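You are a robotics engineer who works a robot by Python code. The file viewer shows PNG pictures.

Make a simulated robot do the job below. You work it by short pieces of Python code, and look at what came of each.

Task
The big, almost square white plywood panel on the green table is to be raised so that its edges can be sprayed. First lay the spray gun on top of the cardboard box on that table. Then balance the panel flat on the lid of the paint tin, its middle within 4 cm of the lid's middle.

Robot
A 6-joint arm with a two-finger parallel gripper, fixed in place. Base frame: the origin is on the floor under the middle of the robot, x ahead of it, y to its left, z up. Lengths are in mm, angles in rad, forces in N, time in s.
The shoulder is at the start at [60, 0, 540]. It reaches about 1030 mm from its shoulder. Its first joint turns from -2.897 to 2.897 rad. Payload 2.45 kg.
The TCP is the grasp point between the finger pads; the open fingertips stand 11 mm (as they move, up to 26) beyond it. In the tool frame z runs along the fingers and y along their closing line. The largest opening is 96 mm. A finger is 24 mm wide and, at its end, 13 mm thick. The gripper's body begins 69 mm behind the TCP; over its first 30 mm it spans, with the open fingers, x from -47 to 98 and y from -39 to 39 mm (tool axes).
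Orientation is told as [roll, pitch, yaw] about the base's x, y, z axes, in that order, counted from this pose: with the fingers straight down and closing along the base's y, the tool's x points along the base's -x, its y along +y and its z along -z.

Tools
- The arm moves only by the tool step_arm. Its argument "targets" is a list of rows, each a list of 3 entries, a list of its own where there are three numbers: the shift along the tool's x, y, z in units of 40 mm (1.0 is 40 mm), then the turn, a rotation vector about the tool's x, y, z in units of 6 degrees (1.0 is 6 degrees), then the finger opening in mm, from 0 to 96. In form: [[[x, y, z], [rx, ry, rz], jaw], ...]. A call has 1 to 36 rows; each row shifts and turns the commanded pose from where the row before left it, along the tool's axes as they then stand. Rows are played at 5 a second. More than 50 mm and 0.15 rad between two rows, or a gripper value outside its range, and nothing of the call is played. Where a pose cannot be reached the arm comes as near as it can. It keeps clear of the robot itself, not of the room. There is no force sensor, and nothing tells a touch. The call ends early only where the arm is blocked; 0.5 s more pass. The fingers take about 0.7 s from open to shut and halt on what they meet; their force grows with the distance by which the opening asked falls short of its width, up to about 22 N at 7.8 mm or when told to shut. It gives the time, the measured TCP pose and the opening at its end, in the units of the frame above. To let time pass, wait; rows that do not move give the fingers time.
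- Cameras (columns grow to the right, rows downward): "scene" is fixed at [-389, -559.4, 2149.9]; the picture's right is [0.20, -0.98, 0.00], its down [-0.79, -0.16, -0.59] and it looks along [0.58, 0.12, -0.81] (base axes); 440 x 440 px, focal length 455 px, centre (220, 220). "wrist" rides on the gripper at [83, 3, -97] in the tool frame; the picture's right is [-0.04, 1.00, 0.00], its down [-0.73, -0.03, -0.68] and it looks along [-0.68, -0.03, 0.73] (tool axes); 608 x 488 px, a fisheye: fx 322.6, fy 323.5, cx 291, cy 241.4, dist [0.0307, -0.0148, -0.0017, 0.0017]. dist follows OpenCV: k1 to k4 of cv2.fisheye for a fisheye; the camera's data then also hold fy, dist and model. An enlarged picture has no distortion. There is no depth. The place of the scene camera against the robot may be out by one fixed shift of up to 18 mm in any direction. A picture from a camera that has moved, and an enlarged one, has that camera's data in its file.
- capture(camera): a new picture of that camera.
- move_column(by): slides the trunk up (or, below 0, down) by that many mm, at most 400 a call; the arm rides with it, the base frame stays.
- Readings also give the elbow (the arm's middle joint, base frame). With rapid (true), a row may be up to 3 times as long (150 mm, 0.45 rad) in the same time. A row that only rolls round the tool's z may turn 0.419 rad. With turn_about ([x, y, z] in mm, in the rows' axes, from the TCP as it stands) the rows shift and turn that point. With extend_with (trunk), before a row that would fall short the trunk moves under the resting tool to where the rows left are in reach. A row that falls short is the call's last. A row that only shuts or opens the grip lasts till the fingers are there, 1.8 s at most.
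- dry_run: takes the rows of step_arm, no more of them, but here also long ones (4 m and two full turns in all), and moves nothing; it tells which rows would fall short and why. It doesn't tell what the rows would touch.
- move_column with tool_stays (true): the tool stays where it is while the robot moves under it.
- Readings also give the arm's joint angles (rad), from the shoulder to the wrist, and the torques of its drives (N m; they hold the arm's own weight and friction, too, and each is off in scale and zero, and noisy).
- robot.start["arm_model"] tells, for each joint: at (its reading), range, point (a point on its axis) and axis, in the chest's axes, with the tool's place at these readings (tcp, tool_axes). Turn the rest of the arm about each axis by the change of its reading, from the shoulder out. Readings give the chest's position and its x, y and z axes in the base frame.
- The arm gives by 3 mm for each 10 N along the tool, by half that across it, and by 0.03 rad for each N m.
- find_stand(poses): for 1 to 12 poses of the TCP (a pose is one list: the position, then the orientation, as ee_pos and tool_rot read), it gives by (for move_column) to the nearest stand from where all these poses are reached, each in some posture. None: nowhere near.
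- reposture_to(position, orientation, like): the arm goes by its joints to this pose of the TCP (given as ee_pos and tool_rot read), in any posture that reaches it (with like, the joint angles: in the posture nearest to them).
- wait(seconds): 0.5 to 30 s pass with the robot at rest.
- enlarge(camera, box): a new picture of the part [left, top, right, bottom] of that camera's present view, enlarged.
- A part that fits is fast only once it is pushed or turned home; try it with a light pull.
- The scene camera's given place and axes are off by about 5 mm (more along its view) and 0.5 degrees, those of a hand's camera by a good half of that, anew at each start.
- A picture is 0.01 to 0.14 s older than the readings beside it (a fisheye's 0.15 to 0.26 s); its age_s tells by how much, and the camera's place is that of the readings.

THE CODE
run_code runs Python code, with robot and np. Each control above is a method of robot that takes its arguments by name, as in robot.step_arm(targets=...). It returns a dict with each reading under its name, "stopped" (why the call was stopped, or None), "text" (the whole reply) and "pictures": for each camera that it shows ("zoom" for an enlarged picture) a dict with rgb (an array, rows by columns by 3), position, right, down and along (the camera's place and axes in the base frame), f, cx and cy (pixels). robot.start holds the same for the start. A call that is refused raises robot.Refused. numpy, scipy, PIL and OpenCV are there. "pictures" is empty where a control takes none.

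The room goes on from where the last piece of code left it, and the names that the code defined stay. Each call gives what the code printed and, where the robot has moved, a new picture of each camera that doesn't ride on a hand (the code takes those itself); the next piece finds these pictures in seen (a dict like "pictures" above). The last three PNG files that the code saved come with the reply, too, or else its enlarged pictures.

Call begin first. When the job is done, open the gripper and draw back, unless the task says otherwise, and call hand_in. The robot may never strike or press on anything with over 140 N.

Request:
begin()

```text
The code runs in /workdir/runs/start0.
t: 0.0
ee_pos: [482.8, -77.0, 846.9]
tool_rot: [-0.001, 0.0, -0.001]
opening: 95.9
joint angles: [0.18, 0.051, 0.0, 1.319, 0.0, 1.772, -0.18]
joint torques: [-0.15, -10.78, 1.05, -11.21, 0.0, 0.0, -0.11]
elbow: [119.9, -9.2, 954.5]
trunk travel left (down, up): [-75.0, 75.0]
chest position: [-0.8, 0.2, 539.0]
chest axes: [[1.0, 0.0, 0.0], [0.0, 1.0, 0.0], [0.0, 0.0, 1.0]]
at 0 s; pictures: scene
```

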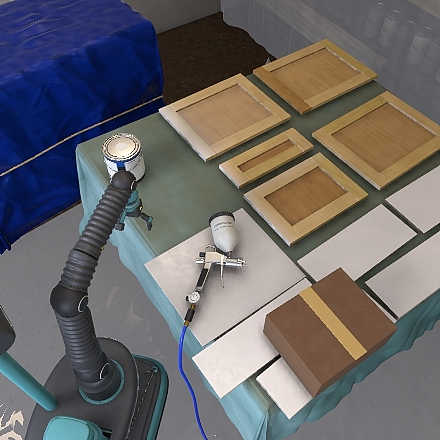

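```python
import json
from PIL import Image
print({k:v for k,v in robot.start.items() if k not in('pictures','text')})
for c,p in robot.start['pictures'].items():
    print(c,{k:v for k,v in p.items() if k!='rgb'})
r=robot.enlarge(camera='scene',box=[130,190,330,390]); Image.fromarray(r['pictures']['zoom']['rgb']).save('a.png')
print({k:v for k,v in r['pictures']['zoom'].items() if k!='rgb'}, r['pictures']['zoom']['rgb'].shape)
r=robot.enlarge(camera='scene',box=[70,110,190,230]); Image.fromarray(r['pictures']['zoom']['rgb']).save('b.png')
r=robot.capture(camera='wrist'); Image.fromarray(r['pictures']['wrist']['rgb']).save('c.png')
print({k:v for k,v in r['pictures']['wrist'].items() if k!='rgb'})
print(r['text'])
```

```text
{'stopped': None, 't': 0.0, 'ee_pos': [482.8, -77.0, 846.9], 'tool_rot': [-0.001, 0.0, -0.001], 'opening': 95.9, 'joint angles': [0.18, 0.051, 0.0, 1.319, 0.0, 1.772, -0.18], 'joint torques': [-0.15, -10.78, 1.05, -11.21, 0.0, 0.0, -0.11], 'elbow': [119.9, -9.2, 954.5], 'trunk travel left (down, up)': [-75.0, 75.0], 'chest position': [-0.8, 0.2, 539.0], 'chest axes': [[1.0, 0.0, 0.0], [0.0, 1.0, 0.0], [0.0, 0.0, 1.0]], 'arm_model': {'at': [0.17977, 0.05096, 0.0, 1.31877, 0.0, 1.77186, -0.17977], 'range': [[-2.86234, 2.86234], [-1.46608, 2.05949], [0.0, 0.0], [0.03491, 2.56563], [-2.86234, 2.86234], [-2.00713, 2.00713], [-3.00197, 3.00197]], 'point': [[60.0, 0.0, -174.9], [60.0, 0.0, 0.1], [66.2, -1.2, 124.7], [120.2, -11.0, 413.5], [230.8, -31.1, 477.3], [482.5, -76.9, 529.4], [482.5, -76.9, 459.4]], 'axis': [[0.0, 0.0, -1.0], [0.1788, 0.9839, 0.0001], [0.0, 0.0, 0.0], [0.1788, 0.9839, 0.0001], [0.9641, -0.1752, 0.1997], [0.1788, 0.9839, 0.0], [0.0, 0.0, -1.0]], 'slides': [False, False, False, False, False, False, False], 'tcp': [482.5, -76.9, 307.8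], 'tool_axes': [[-1.0, 0.0, 0.0], [0.0, 1.0, 0.0], [0.0, 0.0, -1.0]]}}
scene {'position': array([-389. , -559.4, 2149.9]), 'right': array([ 0.1959, -0.9806,  0.    ]), 'down': array([-0.7906, -0.1579, -0.5916]), 'along': array([ 0.5801,  0.1159, -0.8062]), 'f': 455.4, 'cx': 220.0, 'cy': 220.0, 'age_s': 0.067}
wrist {'position': array([400.1, -73.8, 945.9]), 'right': array([ 0.0405,  0.9992, -0.0018]), 'down': array([ 0.7342, -0.0285,  0.6783]), 'along': array([ 0.6778, -0.0288, -0.7347]), 'f': 322.6, 'cx': 291.0, 'cy': 241.4, 'fy': 323.5, 'dist': array([ 0.0307, -0.0148, -0.0017,  0.0017]), 'model': 'fisheye', 'age_s': 0.189}
{'position': array([-389. , -559.4, 2149.9]), 'right': array([ 0.1959, -0.9806,  0.    ]), 'down': array([-0.7906, -0.1579, -0.5916]), 'along': array([ 0.5801,  0.1159, -0.8062]), 'f': 1001.9, 'cx': 198.0, 'cy': 66.0, 'age_s': 0.067} (440, 440, 3)
{'position': array([400.1, -73.8, 945.9]), 'right': array([ 0.0405,  0.9992, -0.0018]), 'down': array([ 0.7342, -0.0285,  0.6783]), 'along': array([ 0.6778, -0.0288, -0.7347]), 'f': 322.6, 'cx': 291.0, 'cy': 241.4, 'fy': 323.5, 'dist': array([ 0.0307, -0.0148, -0.0017,  0.0017]), 'model': 'fisheye', 'age_s': 0.189}
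taken
at 0 s; pictures: a.png, b.png, c.png
```

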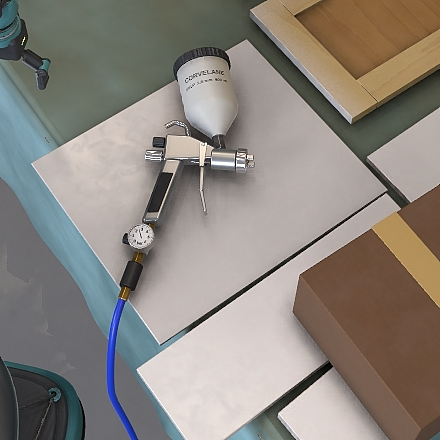

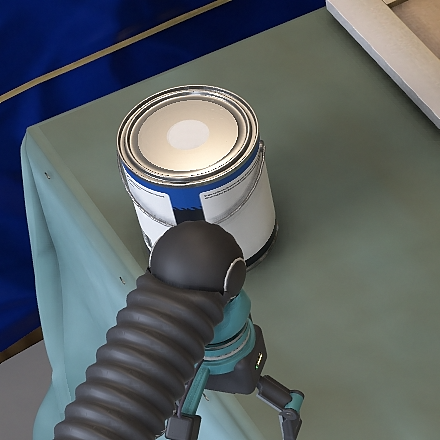

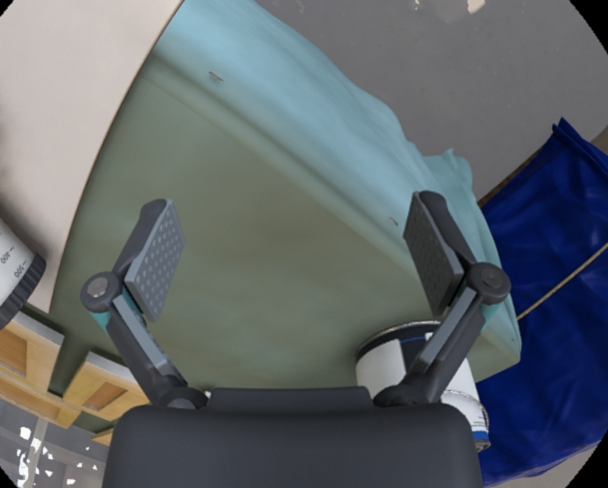

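```python
import cv2
from scipy.spatial.transform import Rotation as Rot
from PIL import ImageDraw
np.set_printoptions(precision=1,suppress=True,linewidth=150)
R0=np.diag([-1.,1,-1])
def rpy2R(rpy): return Rot.from_euler('xyz',rpy).as_matrix()@R0
def R2rpy(R): return Rot.from_matrix(R@R0.T).as_euler('xyz')
def ray(p,u,v):
    if p.get('model')=='fisheye':
        K=np.array([[p['f'],0,p['cx']],[0,p['fy'],p['cy']],[0,0,1.]])
        xd=(u-p['cx'])/p['f']; yd=(v-p['cy'])/p['fy']; td=np.hypot(xd,yd); th=td
        k=p['dist']
        for _ in range(20):
            th=td/(1+k[0]*th**2+k[1]*th**4+k[2]*th**6+k[3]*th**8)
        s=np.sin(th)/max(td,1e-9)
        d=np.array([xd*s,yd*s,np.cos(th)])
    else:
        d=np.array([(u-p['cx'])/p['f'],(v-p['cy'])/p['f'],1.])
    w=d[0]*p['right']+d[1]*p['down']+d[2]*p['along']
    return np.array(p['position'],float), w/np.linalg.norm(w)
def proj(p,X):
    d=np.array(X,float)-p['position']; c=np.array([d@p['right'],d@p['down'],d@p['along']])
    if p.get('model')=='fisheye':
        r=np.hypot(c[0],c[1]); th=np.arctan2(r,c[2]); k=p['dist']
        td=th*(1+k[0]*th**2+k[1]*th**4+k[2]*th**6+k[3]*th**8)
        return np.array([p['cx']+p['f']*td*c[0]/r,p['cy']+p['fy']*td*c[1]/r])
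    return np.array([p['cx']+p['f']*c[0]/c[2],p['cy']+p['f']*c[1]/c[2]])
def onz(p,u,v,z):
    o,d=ray(p,u,v); return o+d*(z-o[2])/d[2]
def tri(*obs):
    A=np.zeros((3,3));b=np.zeros(3);rs=[]
    for p,u,v in obs:
        o,d=ray(p,u,v); M=np.eye(3)-np.outer(d,d); A+=M;b+=M@o; rs.append((o,M))
    X=np.linalg.solve(A,b)
    return X,[round(float(np.linalg.norm(M@(X-o))),1) for o,M in rs]
def save(p,name,s=1):
    im=Image.fromarray(p['rgb'])
    if s!=1: im=im.resize((int(im.width*s),int(im.height*s)),Image.LANCZOS)
    im.save(name)
def cap(cam='wrist',name=None,s=1):
    p=robot.capture(camera=cam)['pictures'][cam]
    if name: save(p,name,s)
    return p
def zoom(cam,box,name=None,s=1):
    p=robot.enlarge(camera=cam,box=[int(b) for b in box])['pictures']['zoom']
    if name: save(p,name,s)
    return p
W0=cap(); S0=robot.start['pictures']['scene']
Z0=zoom('scene',[130,190,330,390])
Z1=zoom('scene',[70,110,190,230])
print(tri((W0,50,313),(Z0,246,40)))
print(tri((W0,520,362),(Z1,27,128)))
Z2=zoom('scene',[240,250,420,430],'a.png',2)
Z3=zoom('scene',[170,200,270,300],'b.png',2)
Z4=zoom('scene',[140,280,300,440],'c.png',2)
```

```text
(array([ 703.1, -427.4,  743. ]), [5.8, 5.8])
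(array([893.9, 326. , 750.8]), [1.8, 1.8])
at 0 s; pictures: a.png, b.png, c.png
```

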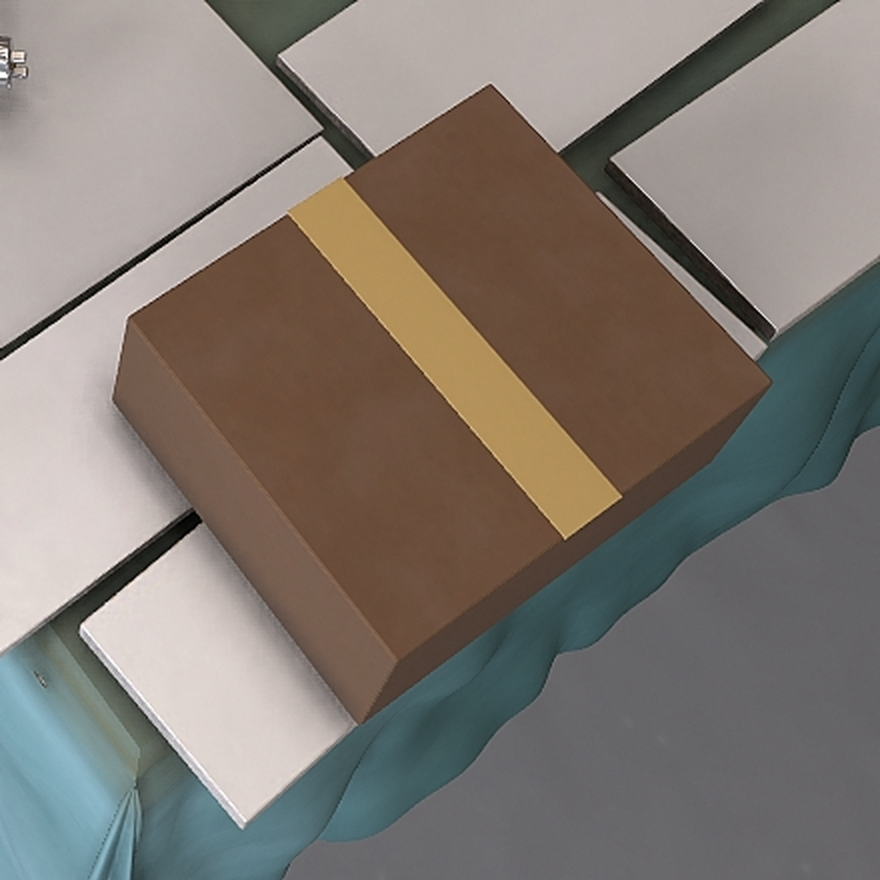

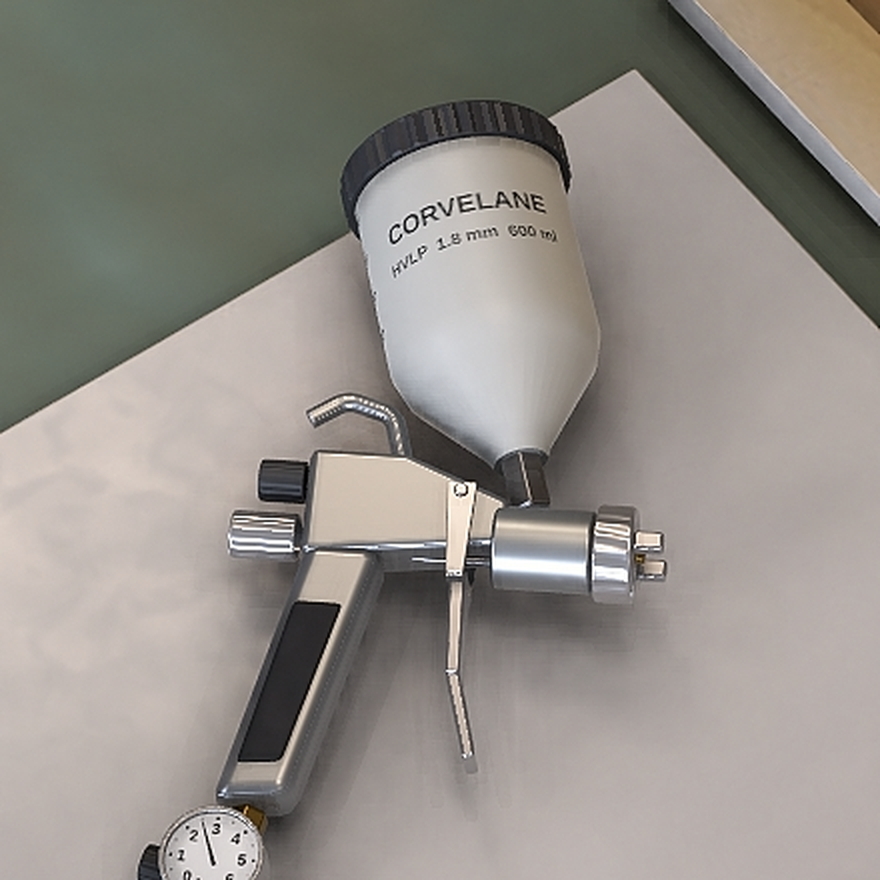

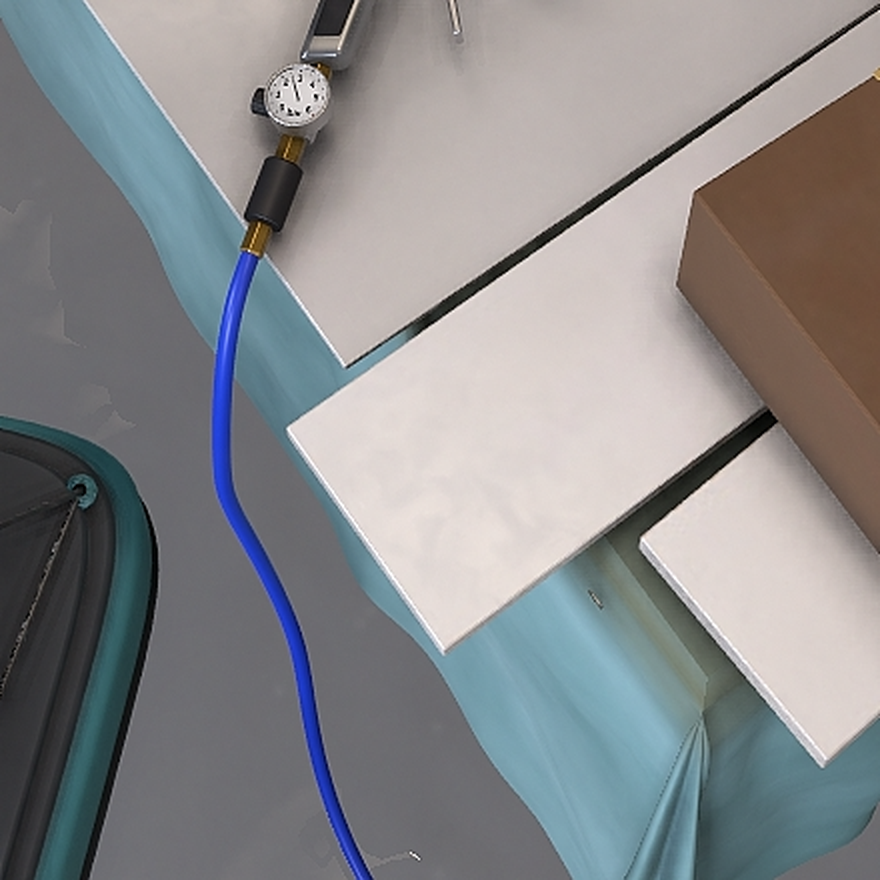

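```python
zt=750
for n,uv in dict(A=(32,163),B=(246,40),C=(388,191),D=(161,344)).items(): print(n,onz(Z0,*uv,zt))
for n,uv in dict(cupTop=(455,130),cupmid=(480,280),neck=(523,478),body=(370,500),nozzle=(650,555),handleTop=(340,570),handleBot=(255,790),gauge=(212,855)).items(): print(n,onz(Z3,uv[0]/2,uv[1]/2,zt+35))
print('hose',onz(Z4,250/2,255/2,zt+20))
b0=onz(Z2,113/2,400/2,zt+5); b1=onz(Z2,360/2,722/2,zt+5)
print(b0,b1)
for z in (850,870,890,910):
    print(z,[onz(Z2,u/2,v/2,z) for u,v in [(129,318),(398,660),(771,381),(491,85)]])
for z in (850,880,910,940): print(onz(Z1,188,134,z))
print('tin base',onz(Z1,277,225,zt))
print('table edge',onz(Z1,27,128,745),onz(Z4,705/2,700/2,745),onz(Z4,607/2,540/2,745))
```

```text
A [ 374.8 -132.9  750. ]
B [ 690.8 -430.1  750. ]
C [ 436.  -702.2  750. ]
D [ 121.  -403.2  750. ]
cupTop [ 618.2 -364.7  785. ]
cupmid [ 543.9 -389.9  785. ]
neck [ 452.6 -425.1  785. ]
body [ 430.5 -367.2  785. ]
nozzle [ 427.3 -480.9  785. ]
handleTop [ 396.6 -362.3  785. ]
handleBot [ 295.7 -350.9  785. ]
gauge [ 266.  -341.2  785. ]
hose [ 167.1 -335.2  770. ]
[ 204.1 -582.4  755. ] [  30.6 -757.6  755. ]
850 [array([ 219.3, -583.1,  850. ]), array([  40.6, -762.8,  850. ]), array([ 255.5, -977.2,  850. ]), array([ 434.4, -798.9,  850. ])]
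870 [array([ 210. , -582.7,  870. ]), array([  34. , -759.7,  870. ]), array([ 245.5, -970.8,  870. ]), array([ 421.7, -795.2,  870. ])]
890 [array([ 200.6, -582.4,  890. ]), array([  27.4, -756.5,  890. ]), array([ 235.6, -964.3,  890. ]), array([ 409.1, -791.5,  890. ])]
910 [array([ 191.3, -582. ,  910. ]), array([  20.8, -753.4,  910. ]), array([ 225.7, -957.9,  910. ]), array([ 396.4, -787.8,  910. ])]
[827.4  87.9 850. ]
[799.3  73.  880. ]
[771.3  58.  910. ]
[743.2  43.1 940. ]
tin base [802.6  -7.2 750. ]
table edge [897.8 330.9 745. ] [ -19.9 -630.   745. ] [  53.4 -565.4  745. ]
at 0 s; pictures: none, as the robot has not moved
```

```python
ST={'p':np.array(robot.start['ee_pos'],float),'R':rpy2R(robot.start['tool_rot']),'jaw':96.,'last':robot.start}
def sync(r):
    ST['last']=r
    if 'ee_pos' in r:
        ST['p']=np.array(r['ee_pos'],float); ST['R']=rpy2R(r['tool_rot'])
def show(r):
    print('t',r.get('t'),'pos',r.get('ee_pos'),'rot',r.get('tool_rot'),'open',r.get('opening'),'stopped',r.get('stopped'))
    print('   q',r.get('joint angles'),'tau',r.get('joint torques'),'elbow',r.get('elbow'),'trunk',r.get('trunk travel left (down, up)'))
def mkrows(wps,step=30.,astep=0.1,jaw=None,p0=None,Rs=None,ease=False):
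    p=ST['p'].copy() if p0 is None else np.array(p0,float); R=ST['R'].copy() if Rs is None else Rs
    jaw=ST['jaw'] if jaw is None else jaw
    rows=[]
    for (pt,Rt) in wps:
        pt=p.copy() if pt is None else np.array(pt,float); Rt=R.copy() if Rt is None else Rt
        rv=Rot.from_matrix(R.T@Rt).as_rotvec()
        n=max(np.linalg.norm(pt-p)/step,np.linalg.norm(rv)/astep)
        if ease: n*=1.57
        n=max(1,int(np.ceil(n)))
        ps,Rs_=p.copy(),R.copy()
        for i in range(1,n+1):
            s=i/n
            if ease: s=0.5-0.5*np.cos(np.pi*s)
            pn=ps+(pt-ps)*s; Rn=Rs_@Rot.from_rotvec(rv*s).as_matrix()
            rows.append([(R.T@(pn-p)/40).tolist(),(Rot.from_matrix(R.T@Rn).as_rotvec()/np.radians(6)).tolist(),float(jaw)])
            p,R=pn,Rn
    return rows
def play(rows,verbose=True,**kw):
    for i in range(0,len(rows),36):
        r=robot.step_arm(targets=rows[i:i+36],**kw); sync(r); ST['jaw']=rows[i:i+36][-1][2]
        if r['stopped']: print('STOPPED',r['text']); break
    if verbose: show(r)
    return r
def go(p=None,R=None,step=30.,astep=0.1,jaw=None,ease=False,verbose=True,**kw):
    return play(mkrows([(p,R)],step,astep,jaw,ease=ease),verbose,**kw)
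def grip(j,n=1):
    return play([[[0,0,0],[0,0,0],float(j)]]*n)
def dry(wps,**kw):
    rows=mkrows(wps,step=kw.pop('step',100),astep=kw.pop('astep',0.3),**kw)
    r=robot.dry_run(targets=rows); print(len(rows),r['text']); return r
def down(yaw,pitch=0,roll=0): return rpy2R([roll,pitch,yaw])
r=go([482,-77,1000]); print(r['text'])
dry([([550,0,1100],down(0))])
dry([([350,-300,1050],down(-0.8))])
W1=cap(name='a.png',s=1.5)
```

```text
t 1.1 pos [481.8, -76.7, 925.6] rot [-0.002, -0.004, 0.001] open 95.9 stopped None
   q [0.18, 0.143, 0.0, 0.981, 0.0, 2.012, -0.18] tau [0.58, -11.11, 0.92, -9.6, 0.02, 0.01, -0.13] elbow [157.2, -18.4, 947.0] trunk [-75.0, 75.0]
t: 1.1
ee_pos: [481.8, -76.7, 925.6]
tool_rot: [-0.002, -0.004, 0.001]
opening: 95.9
joint angles: [0.18, 0.143, 0.0, 0.981, 0.0, 2.012, -0.18]
joint torques: [0.58, -11.11, 0.92, -9.6, 0.02, 0.01, -0.13]
elbow: [157.2, -18.4, 947.0]
out of reach, approached as far as the arm can: row 4 (row 4: joint 5 at its end (1 is at the shoulder); short by 24.0 mm and 0.0 rad)
joints allow a turn about the tool's z of: [3.142, -2.793]
trunk travel left (down, up): [-75.0, 75.0]
chest position: [-0.8, 0.2, 539.0]
chest axes: [[1.0, 0.0, 0.0], [0.0, 1.0, 0.0], [0.0, 0.0, 1.0]]
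3 would fall short: row 1, 2, 3 (row 1: joint 5 at its end (1 is at the shoulder); short by 66.0 mm and 0.0 rad; no clear posture reaches the last pose from here; with extend_with the robot looks for a place from which the rows are in reach)
3 would fall short: row 1, 2, 3 (row 1: joint 5 at its end (1 is at the shoulder); short by 85.0 mm and 0.244 rad; no clear posture reaches the last pose from here; with extend_with the robot looks for a place from which the rows are in reach)
at 1 s; pictures: scene, a.png
```

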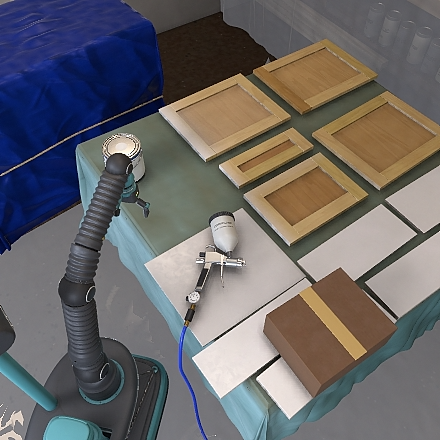

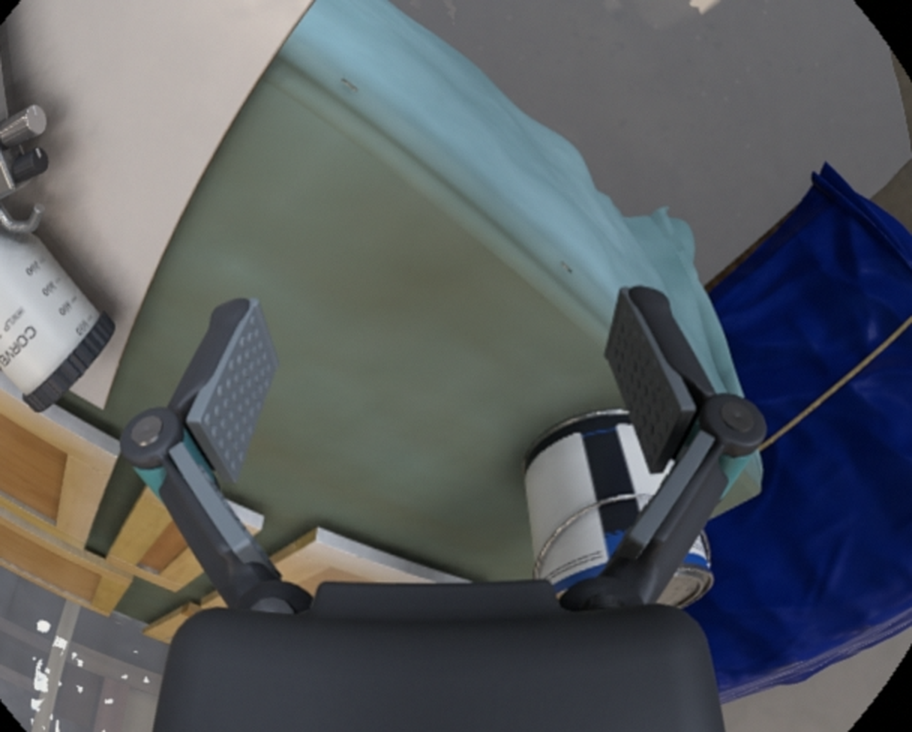

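```python
from scipy.optimize import least_squares
AM=robot.start['arm_model']
AT=np.array(AM['at']);PT=np.array(AM['point']);AX=np.array(AM['axis']);RG=np.array(AM['range'])
JI=[0,1,3,4,5,6]
def chest(): return np.array(ST['last']['chest position'],float)
def fk(q,ch=None,allp=False):
    ch=chest() if ch is None else ch
    R=np.eye(3);t=np.zeros(3);pts=[]
    for j in JI:
        a=AX[j]/np.linalg.norm(AX[j]); Rj=Rot.from_rotvec(a*(q[j]-AT[j])).as_matrix()
        pts.append(R@PT[j]+t+ch)
        t=R@(PT[j]-Rj@PT[j])+t; R=R@Rj
    p=R@np.array(AM['tcp'])+t+ch; Rt=R@np.array(AM['tool_axes']).T
    return (p,Rt,pts) if allp else (p,Rt)
def ik(p,R,q0=None,ch=None):
    q0=np.array(ST['last']['joint angles'] if q0 is None else q0,float)
    def f(x):
        q=q0.copy();q[JI]=x;pp,RR=fk(q,ch)
        return np.r_[(pp-p),200*Rot.from_matrix(RR.T@R).as_rotvec(),0.01*(x-q0[JI])]
    s=least_squares(f,np.clip(q0[JI],RG[JI,0]+1e-4,RG[JI,1]-1e-4),bounds=(RG[JI,0],RG[JI,1]))
    q=q0.copy();q[JI]=s.x
    return q,np.linalg.norm(s.fun[:6])
def qs(q): return '['+' '.join('%.2f'%x for x in q)+']'
r=robot.move_column(by=75); sync(r); show(r); print(r['text'])
print(fk(r['joint angles']))
# tool from approach direction and x-axis hint
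def toolR(z,xh):
    z=np.array(z,float);z/=np.linalg.norm(z);x=np.array(xh,float);x-=z*(x@z);x/=np.linalg.norm(x)
    return np.c_[x,np.cross(z,x),z]
W2=cap(name='a.png',s=1.5)
```

```text
t 2.6 pos [481.7, -76.2, 1000.9] rot [0.0, -0.004, 0.001] open 95.9 stopped None
   q [0.18, 0.143, 0.0, 0.984, 0.0, 2.011, -0.18] tau [-0.17, -11.33, 0.6, -10.2, -0.03, 0.04, -0.12] elbow [157.7, -16.5, 1020.3] trunk [-150.0, 0.0]
t: 2.6
ee_pos: [481.7, -76.2, 1000.9]
tool_rot: [0.0, -0.004, 0.001]
opening: 95.9
joint angles: [0.18, 0.143, 0.0, 0.984, 0.0, 2.011, -0.18]
joint torques: [-0.17, -11.33, 0.6, -10.2, -0.03, 0.04, -0.12]
elbow: [157.7, -16.5, 1020.3]
trunk travel left (down, up): [-150.0, 0.0]
chest position: [0.0, -0.4, 615.0]
chest axes: [[1.0, 0.0, 0.0], [0.0, 1.0, -0.0001], [0.0, 0.0001, 1.0]]
(array([ 482.4,  -77.4, 1000.5]), array([[-1.,  0.,  0.],
       [ 0.,  1., -0.],
       [-0., -0., -1.]]))
at 3 s; pictures: scene, a.png
```

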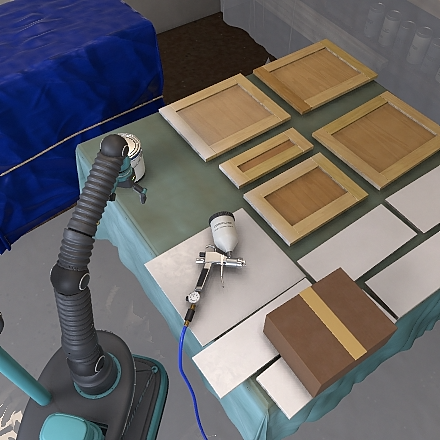

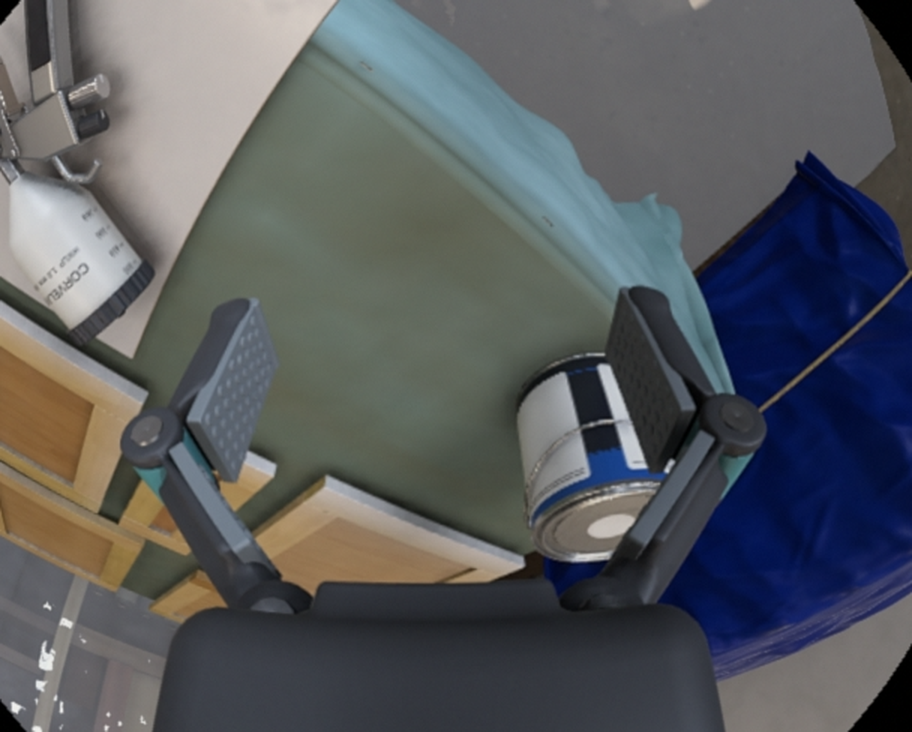

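```python
V={}
go([560,-20,985],down(0.45,-0.12)); V['t1']=cap(name='a.png',s=1.5)
go([500,60,990],down(0.0,-0.12)); V['t2']=cap(name='b.png',s=1.5)
go([400,-220,990],down(-0.6,-0.05)); 
go([300,-300,990],down(-0.8,-0.05)); V['g1']=cap(name='c.png',s=1.5)
```

```text
t 4.1 pos [560.8, -20.7, 986.3] rot [0.0, -0.12, 0.45] open 95.9 stopped None
   q [0.068, 0.264, 0.0, 0.869, 0.063, 1.902, -0.496] tau [0.01, -14.74, 0.59, -9.28, 0.12, -0.21, -0.15] elbow [203.6, -11.1, 1004.5] trunk [-150.0, 0.0]
t 5.6 pos [499.6, 59.7, 988.6] rot [-0.003, -0.122, -0.003] open 95.9 stopped None
   q [-0.147, 0.087, 0.0, 1.096, -0.023, 1.836, 0.141] tau [-0.18, -11.71, 0.62, -10.18, 0.0, -0.09, -0.13] elbow [136.2, 10.0, 1027.3] trunk [-150.0, 0.0]
t 8.1 pos [401.2, -220.8, 988.6] rot [0.007, -0.045, -0.595] open 95.9 stopped None
   q [0.578, 0.035, 0.0, 1.152, 0.007, 1.909, 0.021] tau [-0.68, -10.23, 1.03, -10.2, -0.01, -0.06, -0.09] elbow [104.9, -30.9, 1029.7] trunk [-150.0, 0.0]
t 9.5 pos [299.0, -299.7, 992.9] rot [-0.004, -0.052, -0.799] open 95.9 stopped None
   q [0.899, -0.023, 0.0, 1.21, 0.003, 1.904, -0.098] tau [-0.62, -8.82, 0.86, -10.47, -0.03, -0.11, -0.13] elbow [78.7, -23.7, 1032.1] trunk [-150.0, 0.0]
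at 10 s; pictures: scene, a.png, b.png, c.png
```

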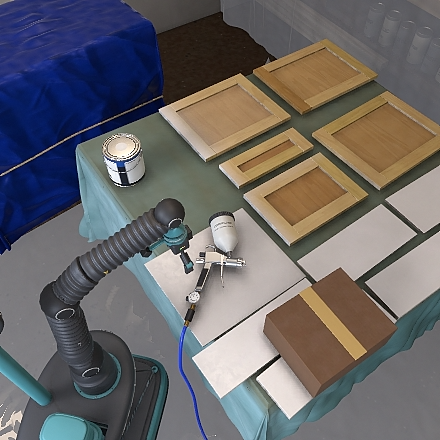

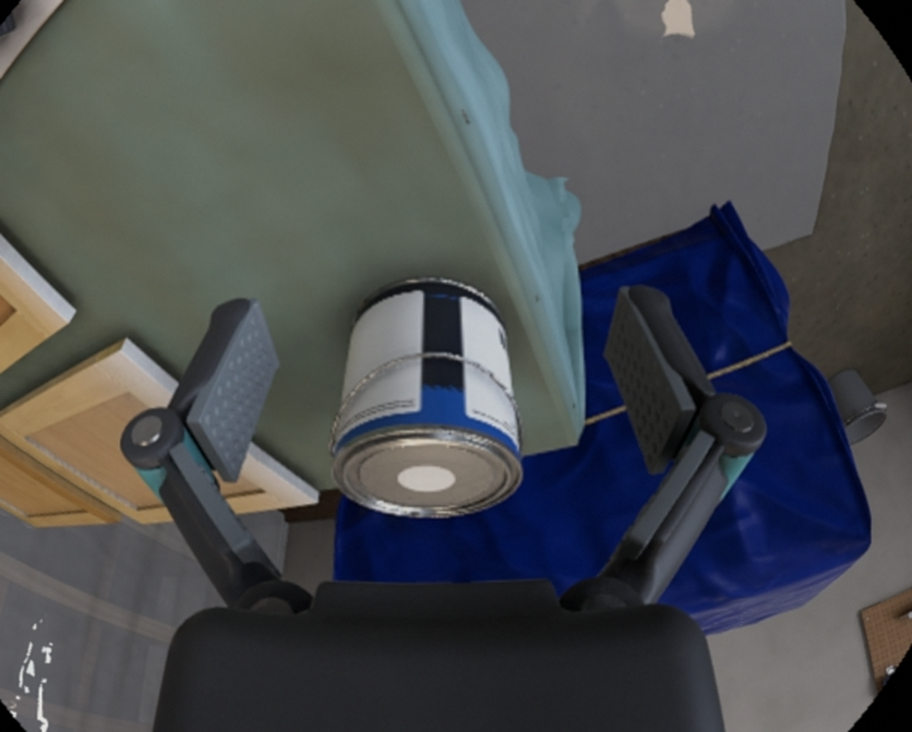

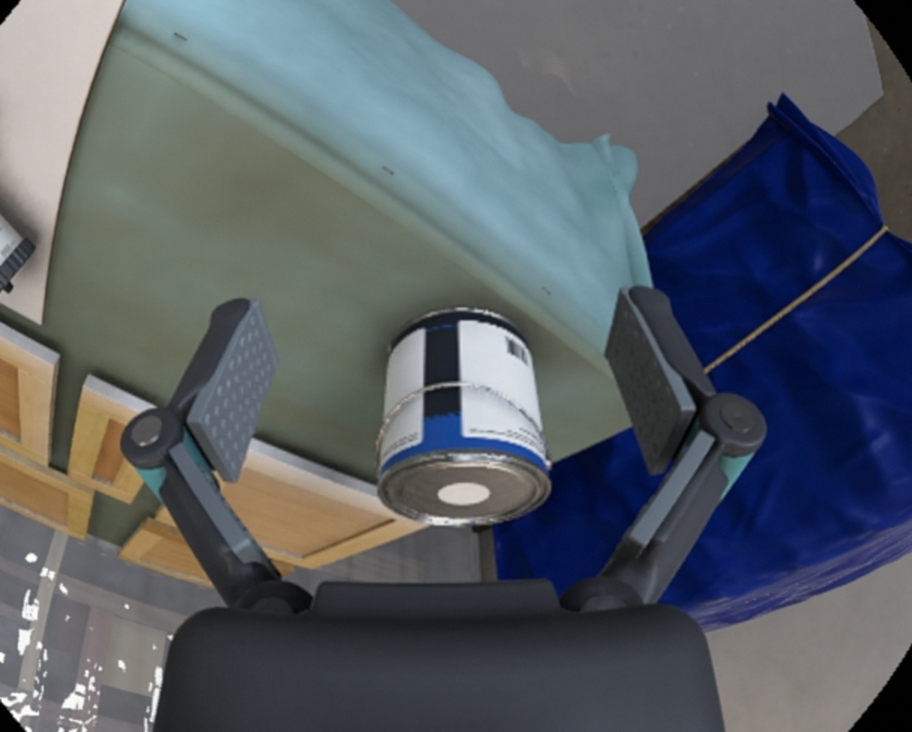

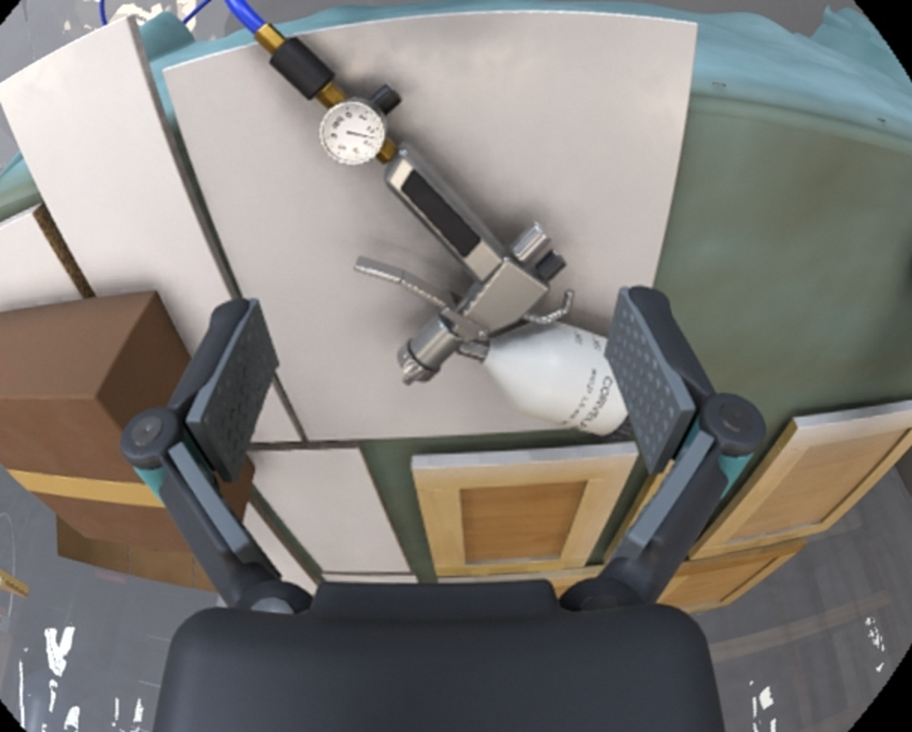

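```python
V['stin']=zoom('scene',[85,120,165,200],'a.png',2)
V['g1z']=zoom('wrist',[190,60,430,300],'b.png',1.5)
print(V['g1z']['rgb'].shape)
go([180,-420,990],down(-0.5,-0.05)); V['g2']=cap(name='c.png',s=1.5)
```

```text
(608, 608, 3)
t 11.2 pos [179.5, -418.9, 988.6] rot [-0.001, -0.051, -0.508] open 95.9 stopped None
   q [1.311, 0.12, 0.0, 1.051, 0.038, 1.936, -0.787] tau [-0.41, -11.86, 1.03, -10.11, -0.03, -0.12, -0.09] elbow [84.0, -85.1, 1021.9] trunk [-150.0, 0.0]
at 11 s; pictures: scene, a.png, b.png, c.png
```

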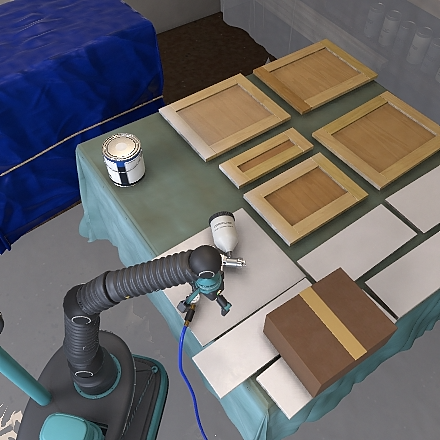

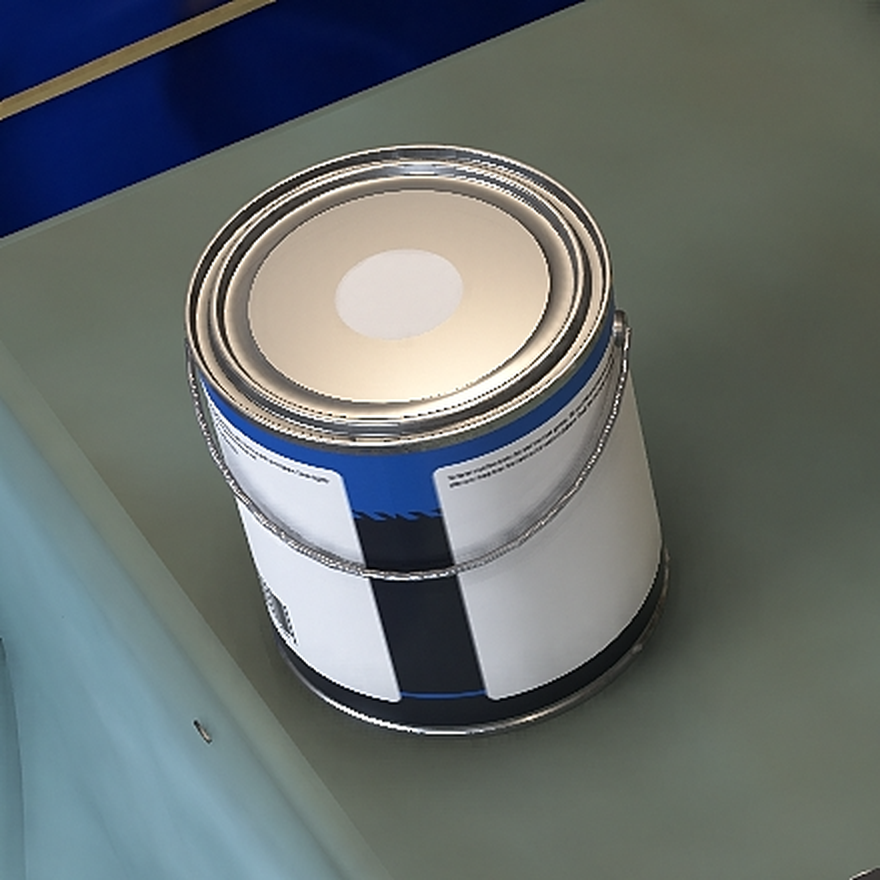

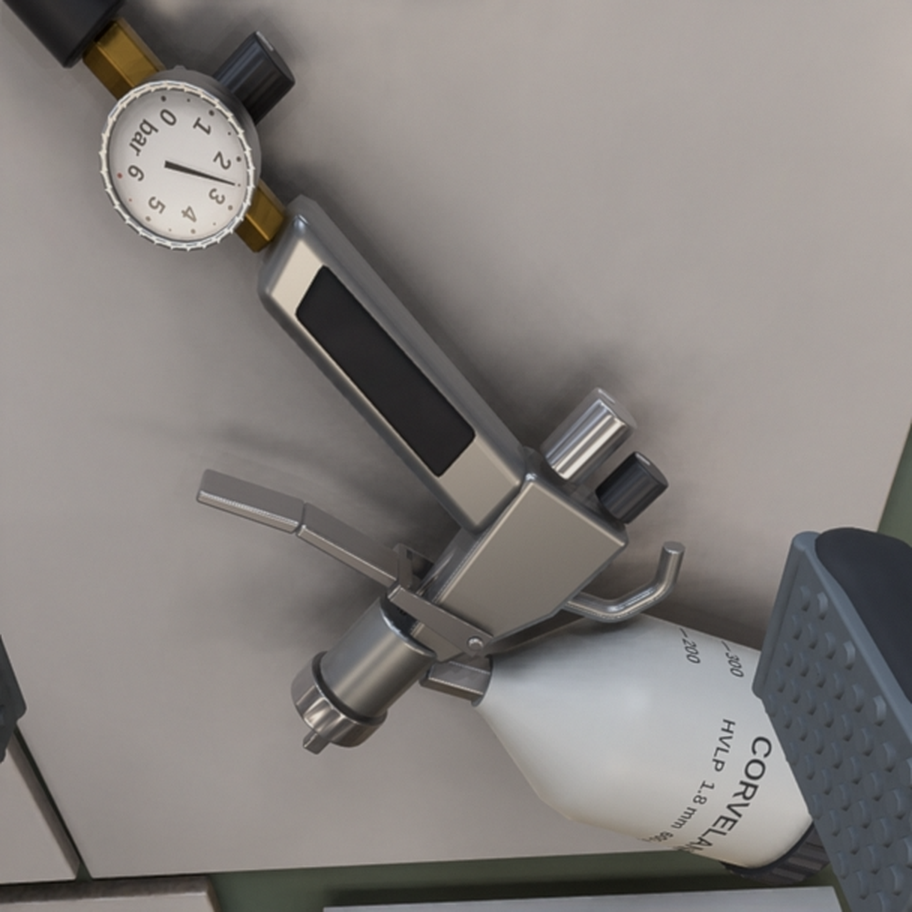

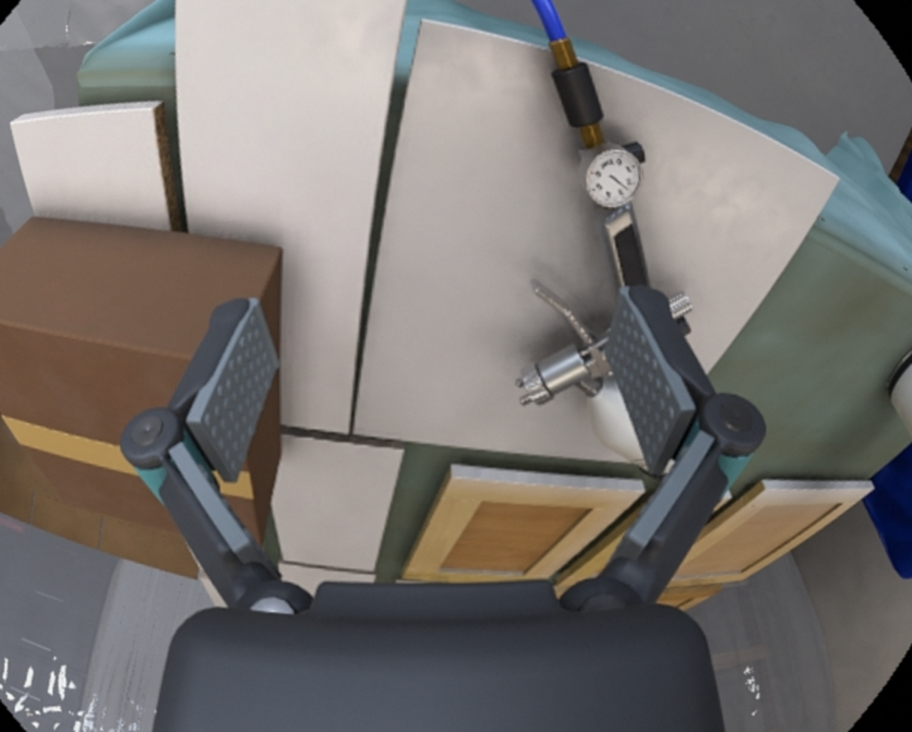

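```python
go([200,-450,990],down(-1.45,-0.05)); V['b1']=cap(name='a.png',s=1.5)
go([260,-420,960],down(0.15,-0.05)); V['g3']=cap(); V['g3z']=zoom('wrist',[170,70,430,330],'b.png',1.5)
go([400,-240,960],down(-1.45,0)); V['g4']=cap(); V['g4z']=zoom('wrist',[150,60,450,360],'c.png',1.5)
```

```text
t 13.7 pos [199.6, -450.2, 990.7] rot [-0.002, -0.054, -1.452] open 95.9 stopped None
   q [1.264, 0.218, 0.0, 0.915, -0.014, 1.955, 0.182] tau [0.54, -13.39, 0.83, -9.9, 0.0, -0.07, -0.08] elbow [98.3, -122.8, 1014.2] trunk [-150.0, 0.0]
t 17.6 pos [260.5, -419.0, 960.7] rot [0.001, -0.051, 0.157] open 95.9 stopped None
   q [1.148, 0.176, 0.0, 1.061, 0.054, 1.894, -1.288] tau [-0.57, -13.32, 1.17, -10.32, 0.01, -0.06, -0.14] elbow [106.8, -106.0, 1015.9] trunk [-150.0, 0.0]
t 21.5 pos [400.8, -241.1, 960.5] rot [-0.003, 0.004, -1.448] open 95.9 stopped None
   q [0.614, 0.058, 0.0, 1.208, 0.002, 1.881, 0.833] tau [0.38, -10.74, 1.04, -10.14, 0.09, -0.01, -0.13] elbow [108.5, -35.6, 1028.9] trunk [-150.0, 0.0]
at 22 s; pictures: scene, a.png, b.png, c.png
```

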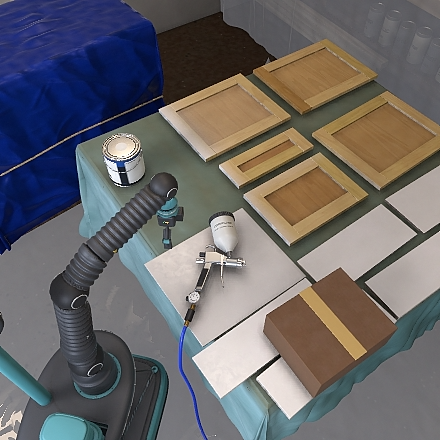

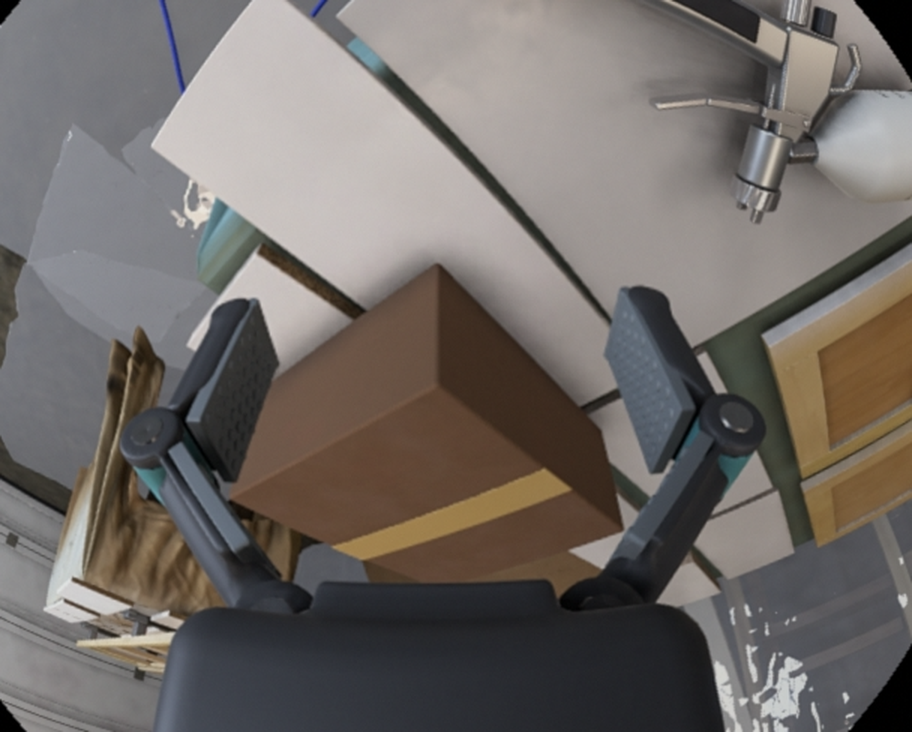

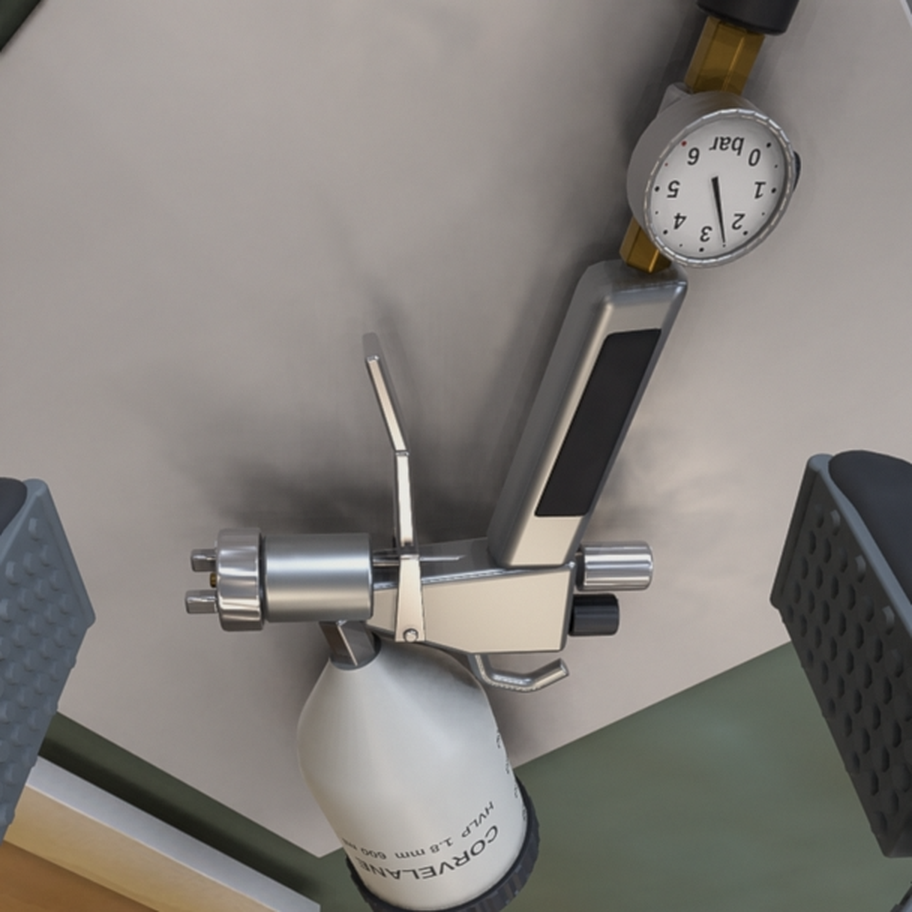

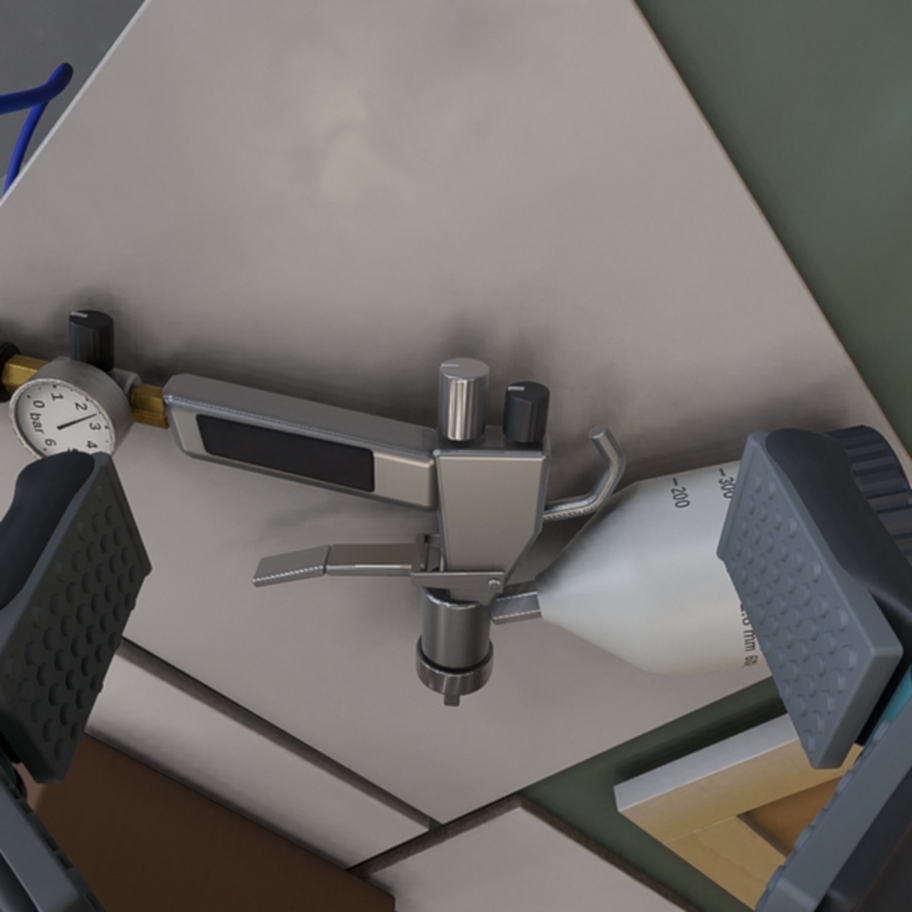

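```python
def T(name,*obs):
    X,e=tri(*[(V[k] if isinstance(k,str) else k,u/s,v/s) for k,u,v,s in obs]); print(name,X,e); return X
G={}
G['pivot']=T('pivot',('g1z',476,645,1.5),('g3z',411,635,1.5),('g4z',495,583,1.5))
G['gauge']=T('gauge',('g1z',178,167,1.5),('g3z',717,190,1.5),('g4z',66,425,1.5))
G['pad1']=T('pad top front',('g1z',440,477,1.5),('g3z',535,516,1.5),('g4z',374,491,1.5))
G['pad2']=T('pad top rear',('g1z',476,434,1.5),('g3z',586,515,1.5),('g4z',372,450,1.5))
G['pad3']=T('pad bot front',('g1z',295,315,1.5),('g3z',609,334,1.5),('g4z',208,455,1.5))
G['pad4']=T('pad bot rear',('g1z',325,265,1.5),('g3z',662,328,1.5),('g4z',194,414,1.5))
G['trig']=T('trigger tip',('g1z',199,497,1.5),('g3z',373,358,1.5),('g4z',254,584,1.5))
G['trigb']=T('trigger bend',('g1z',299,531,1.5),('g3z',402,454,1.5),('g4z',325,574,1.5))
G['bodyrt']=T('body rear top',('g1z',624,541,1.5),('g3z',564,650,1.5),('g4z',543,453,1.5))
G['bodyrb']=T('body rear bot',('g1z',533,478,1.5),('g3z',572,568,1.5),('g4z',439,453,1.5))
G['hook']=T('hook tip',('g1z',674,549,1.5),('g3z',562,668,1.5),('g4z',599,432,1.5))
G['neck']=T('neck',('g1z',484,682,1.5),('g3z',354,652,1.5),('g4z',538,603,1.5))
G['noz']=T('nozzle',('g1z',318,728,1.5),('g3z',212,581,1.5),('g4z',453,688,1.5))
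print('scene', T('pivot',('g1z',476,645,1.5),('g3z',411,635,1.5),(Z3,461,489,2)), proj(Z3,G['pivot'])*2, proj(Z3,G['gauge'])*2)
PA=T('A',('g1',697,24,1.5),('g2',838,179,1.5))
PD=T('D',('g1',164,70,1.5),('g2',421,20,1.5),('b1',338,17,1.5))
PC=T('C',('g1',307,441,1.5),('g2',354,433,1.5),('g4z',441,823,1.5))
PB=T('B',('g3z',319,857,1.5),(W2,134,358,1.5),(W1,104,408,1.5))
for X in (PA,PB,PC,PD): print(proj(Z0,X))
B0=T('box near top',('b1',438,388,1.5),('g2',193,357,1.5),('g1',96,398,1.5))
B0b=T('box near bot',('b1',438,264,1.5),('g2',281,249,1.5),('g1',157,291,1.5))
B1=T('box right top',('b1',231,497,1.5),(Z2,398,660,2))
B3=T('box left top',('b1',623,528,1.5),(Z2,491,85,2))
TIN=T('tin',('t1',426,478,1.5),('t2',464,493,1.5),(W2,612,526,1.5))
T('tin+scene',('t1',426,478,1.5),('t2',464,493,1.5),('stin',399,294,2))
```

```text
pivot [ 442.4 -400.8  802.9] [2.8, 1.6, 1.7]
gauge [ 269.4 -339.1  796.1] [2.8, 1.7, 2.2]
pad top front [ 387.6 -363.1  792.4] [2.5, 1.4, 1.7]
pad top rear [ 386.2 -344.7  790.4] [2.6, 1.4, 1.7]
pad bot front [ 319.3 -354.1  786.9] [2.4, 1.9, 2.2]
pad bot rear [ 316.1 -337.4  784.8] [2.1, 1.2, 1.5]
trigger tip [ 334.4 -424.5  788.4] [2.8, 1.6, 1.9]
trigger bend [ 367.3 -412.   791.3] [2.3, 1.4, 1.7]
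body rear top [ 452.9 -338.2  793.8] [3.1, 1.6, 2.0]
body rear bot [ 412.5 -343.9  789.9] [2.7, 1.5, 1.8]
hook tip [ 475.7 -332.7  783.7] [2.4, 1.4, 1.5]
neck [ 466.4 -420.6  792.2] [1.3, 1.0, 1.0]
nozzle [ 430.7 -477.3  797.7] [3.3, 4.1, 3.2]
pivot [ 434.8 -401.4  807.1] [3.3, 2.4, 5.5]
scene [ 434.8 -401.4  807.1] [458.5 465.5] [207.2 832.5]
A [ 383.8 -127.8  750.1] [0.0, 0.0]
D [ 129.9 -398.4  750.1] [1.6, 1.0, 2.5]
C [ 447.9 -699.7  747. ] [5.0, 2.2, 3.0]
B [ 706.9 -426.7  747. ] [1.3, 1.2, 2.1]
[ 30.6 157.8]
[245.6  33.7]
[386.8 185.2]
[159.1 337.5]
box near top [ 207.  -624.   864.4] [9.6, 5.9, 4.0]
box near bot [ 209.4 -578.4  767.2] [1.5, 0.4, 1.3]
box right top [  31.4 -758.7  885.2] [2.6, 2.6]
box left top [ 415.3 -791.6  886.7] [3.6, 3.6]
tin [798.1  72.5 897.2] [1.4, 1.7, 1.1]
tin+scene [784.4  67.6 901.3] [4.2, 4.3, 5.8]
at 22 s; pictures: none, as the robot has not moved
```

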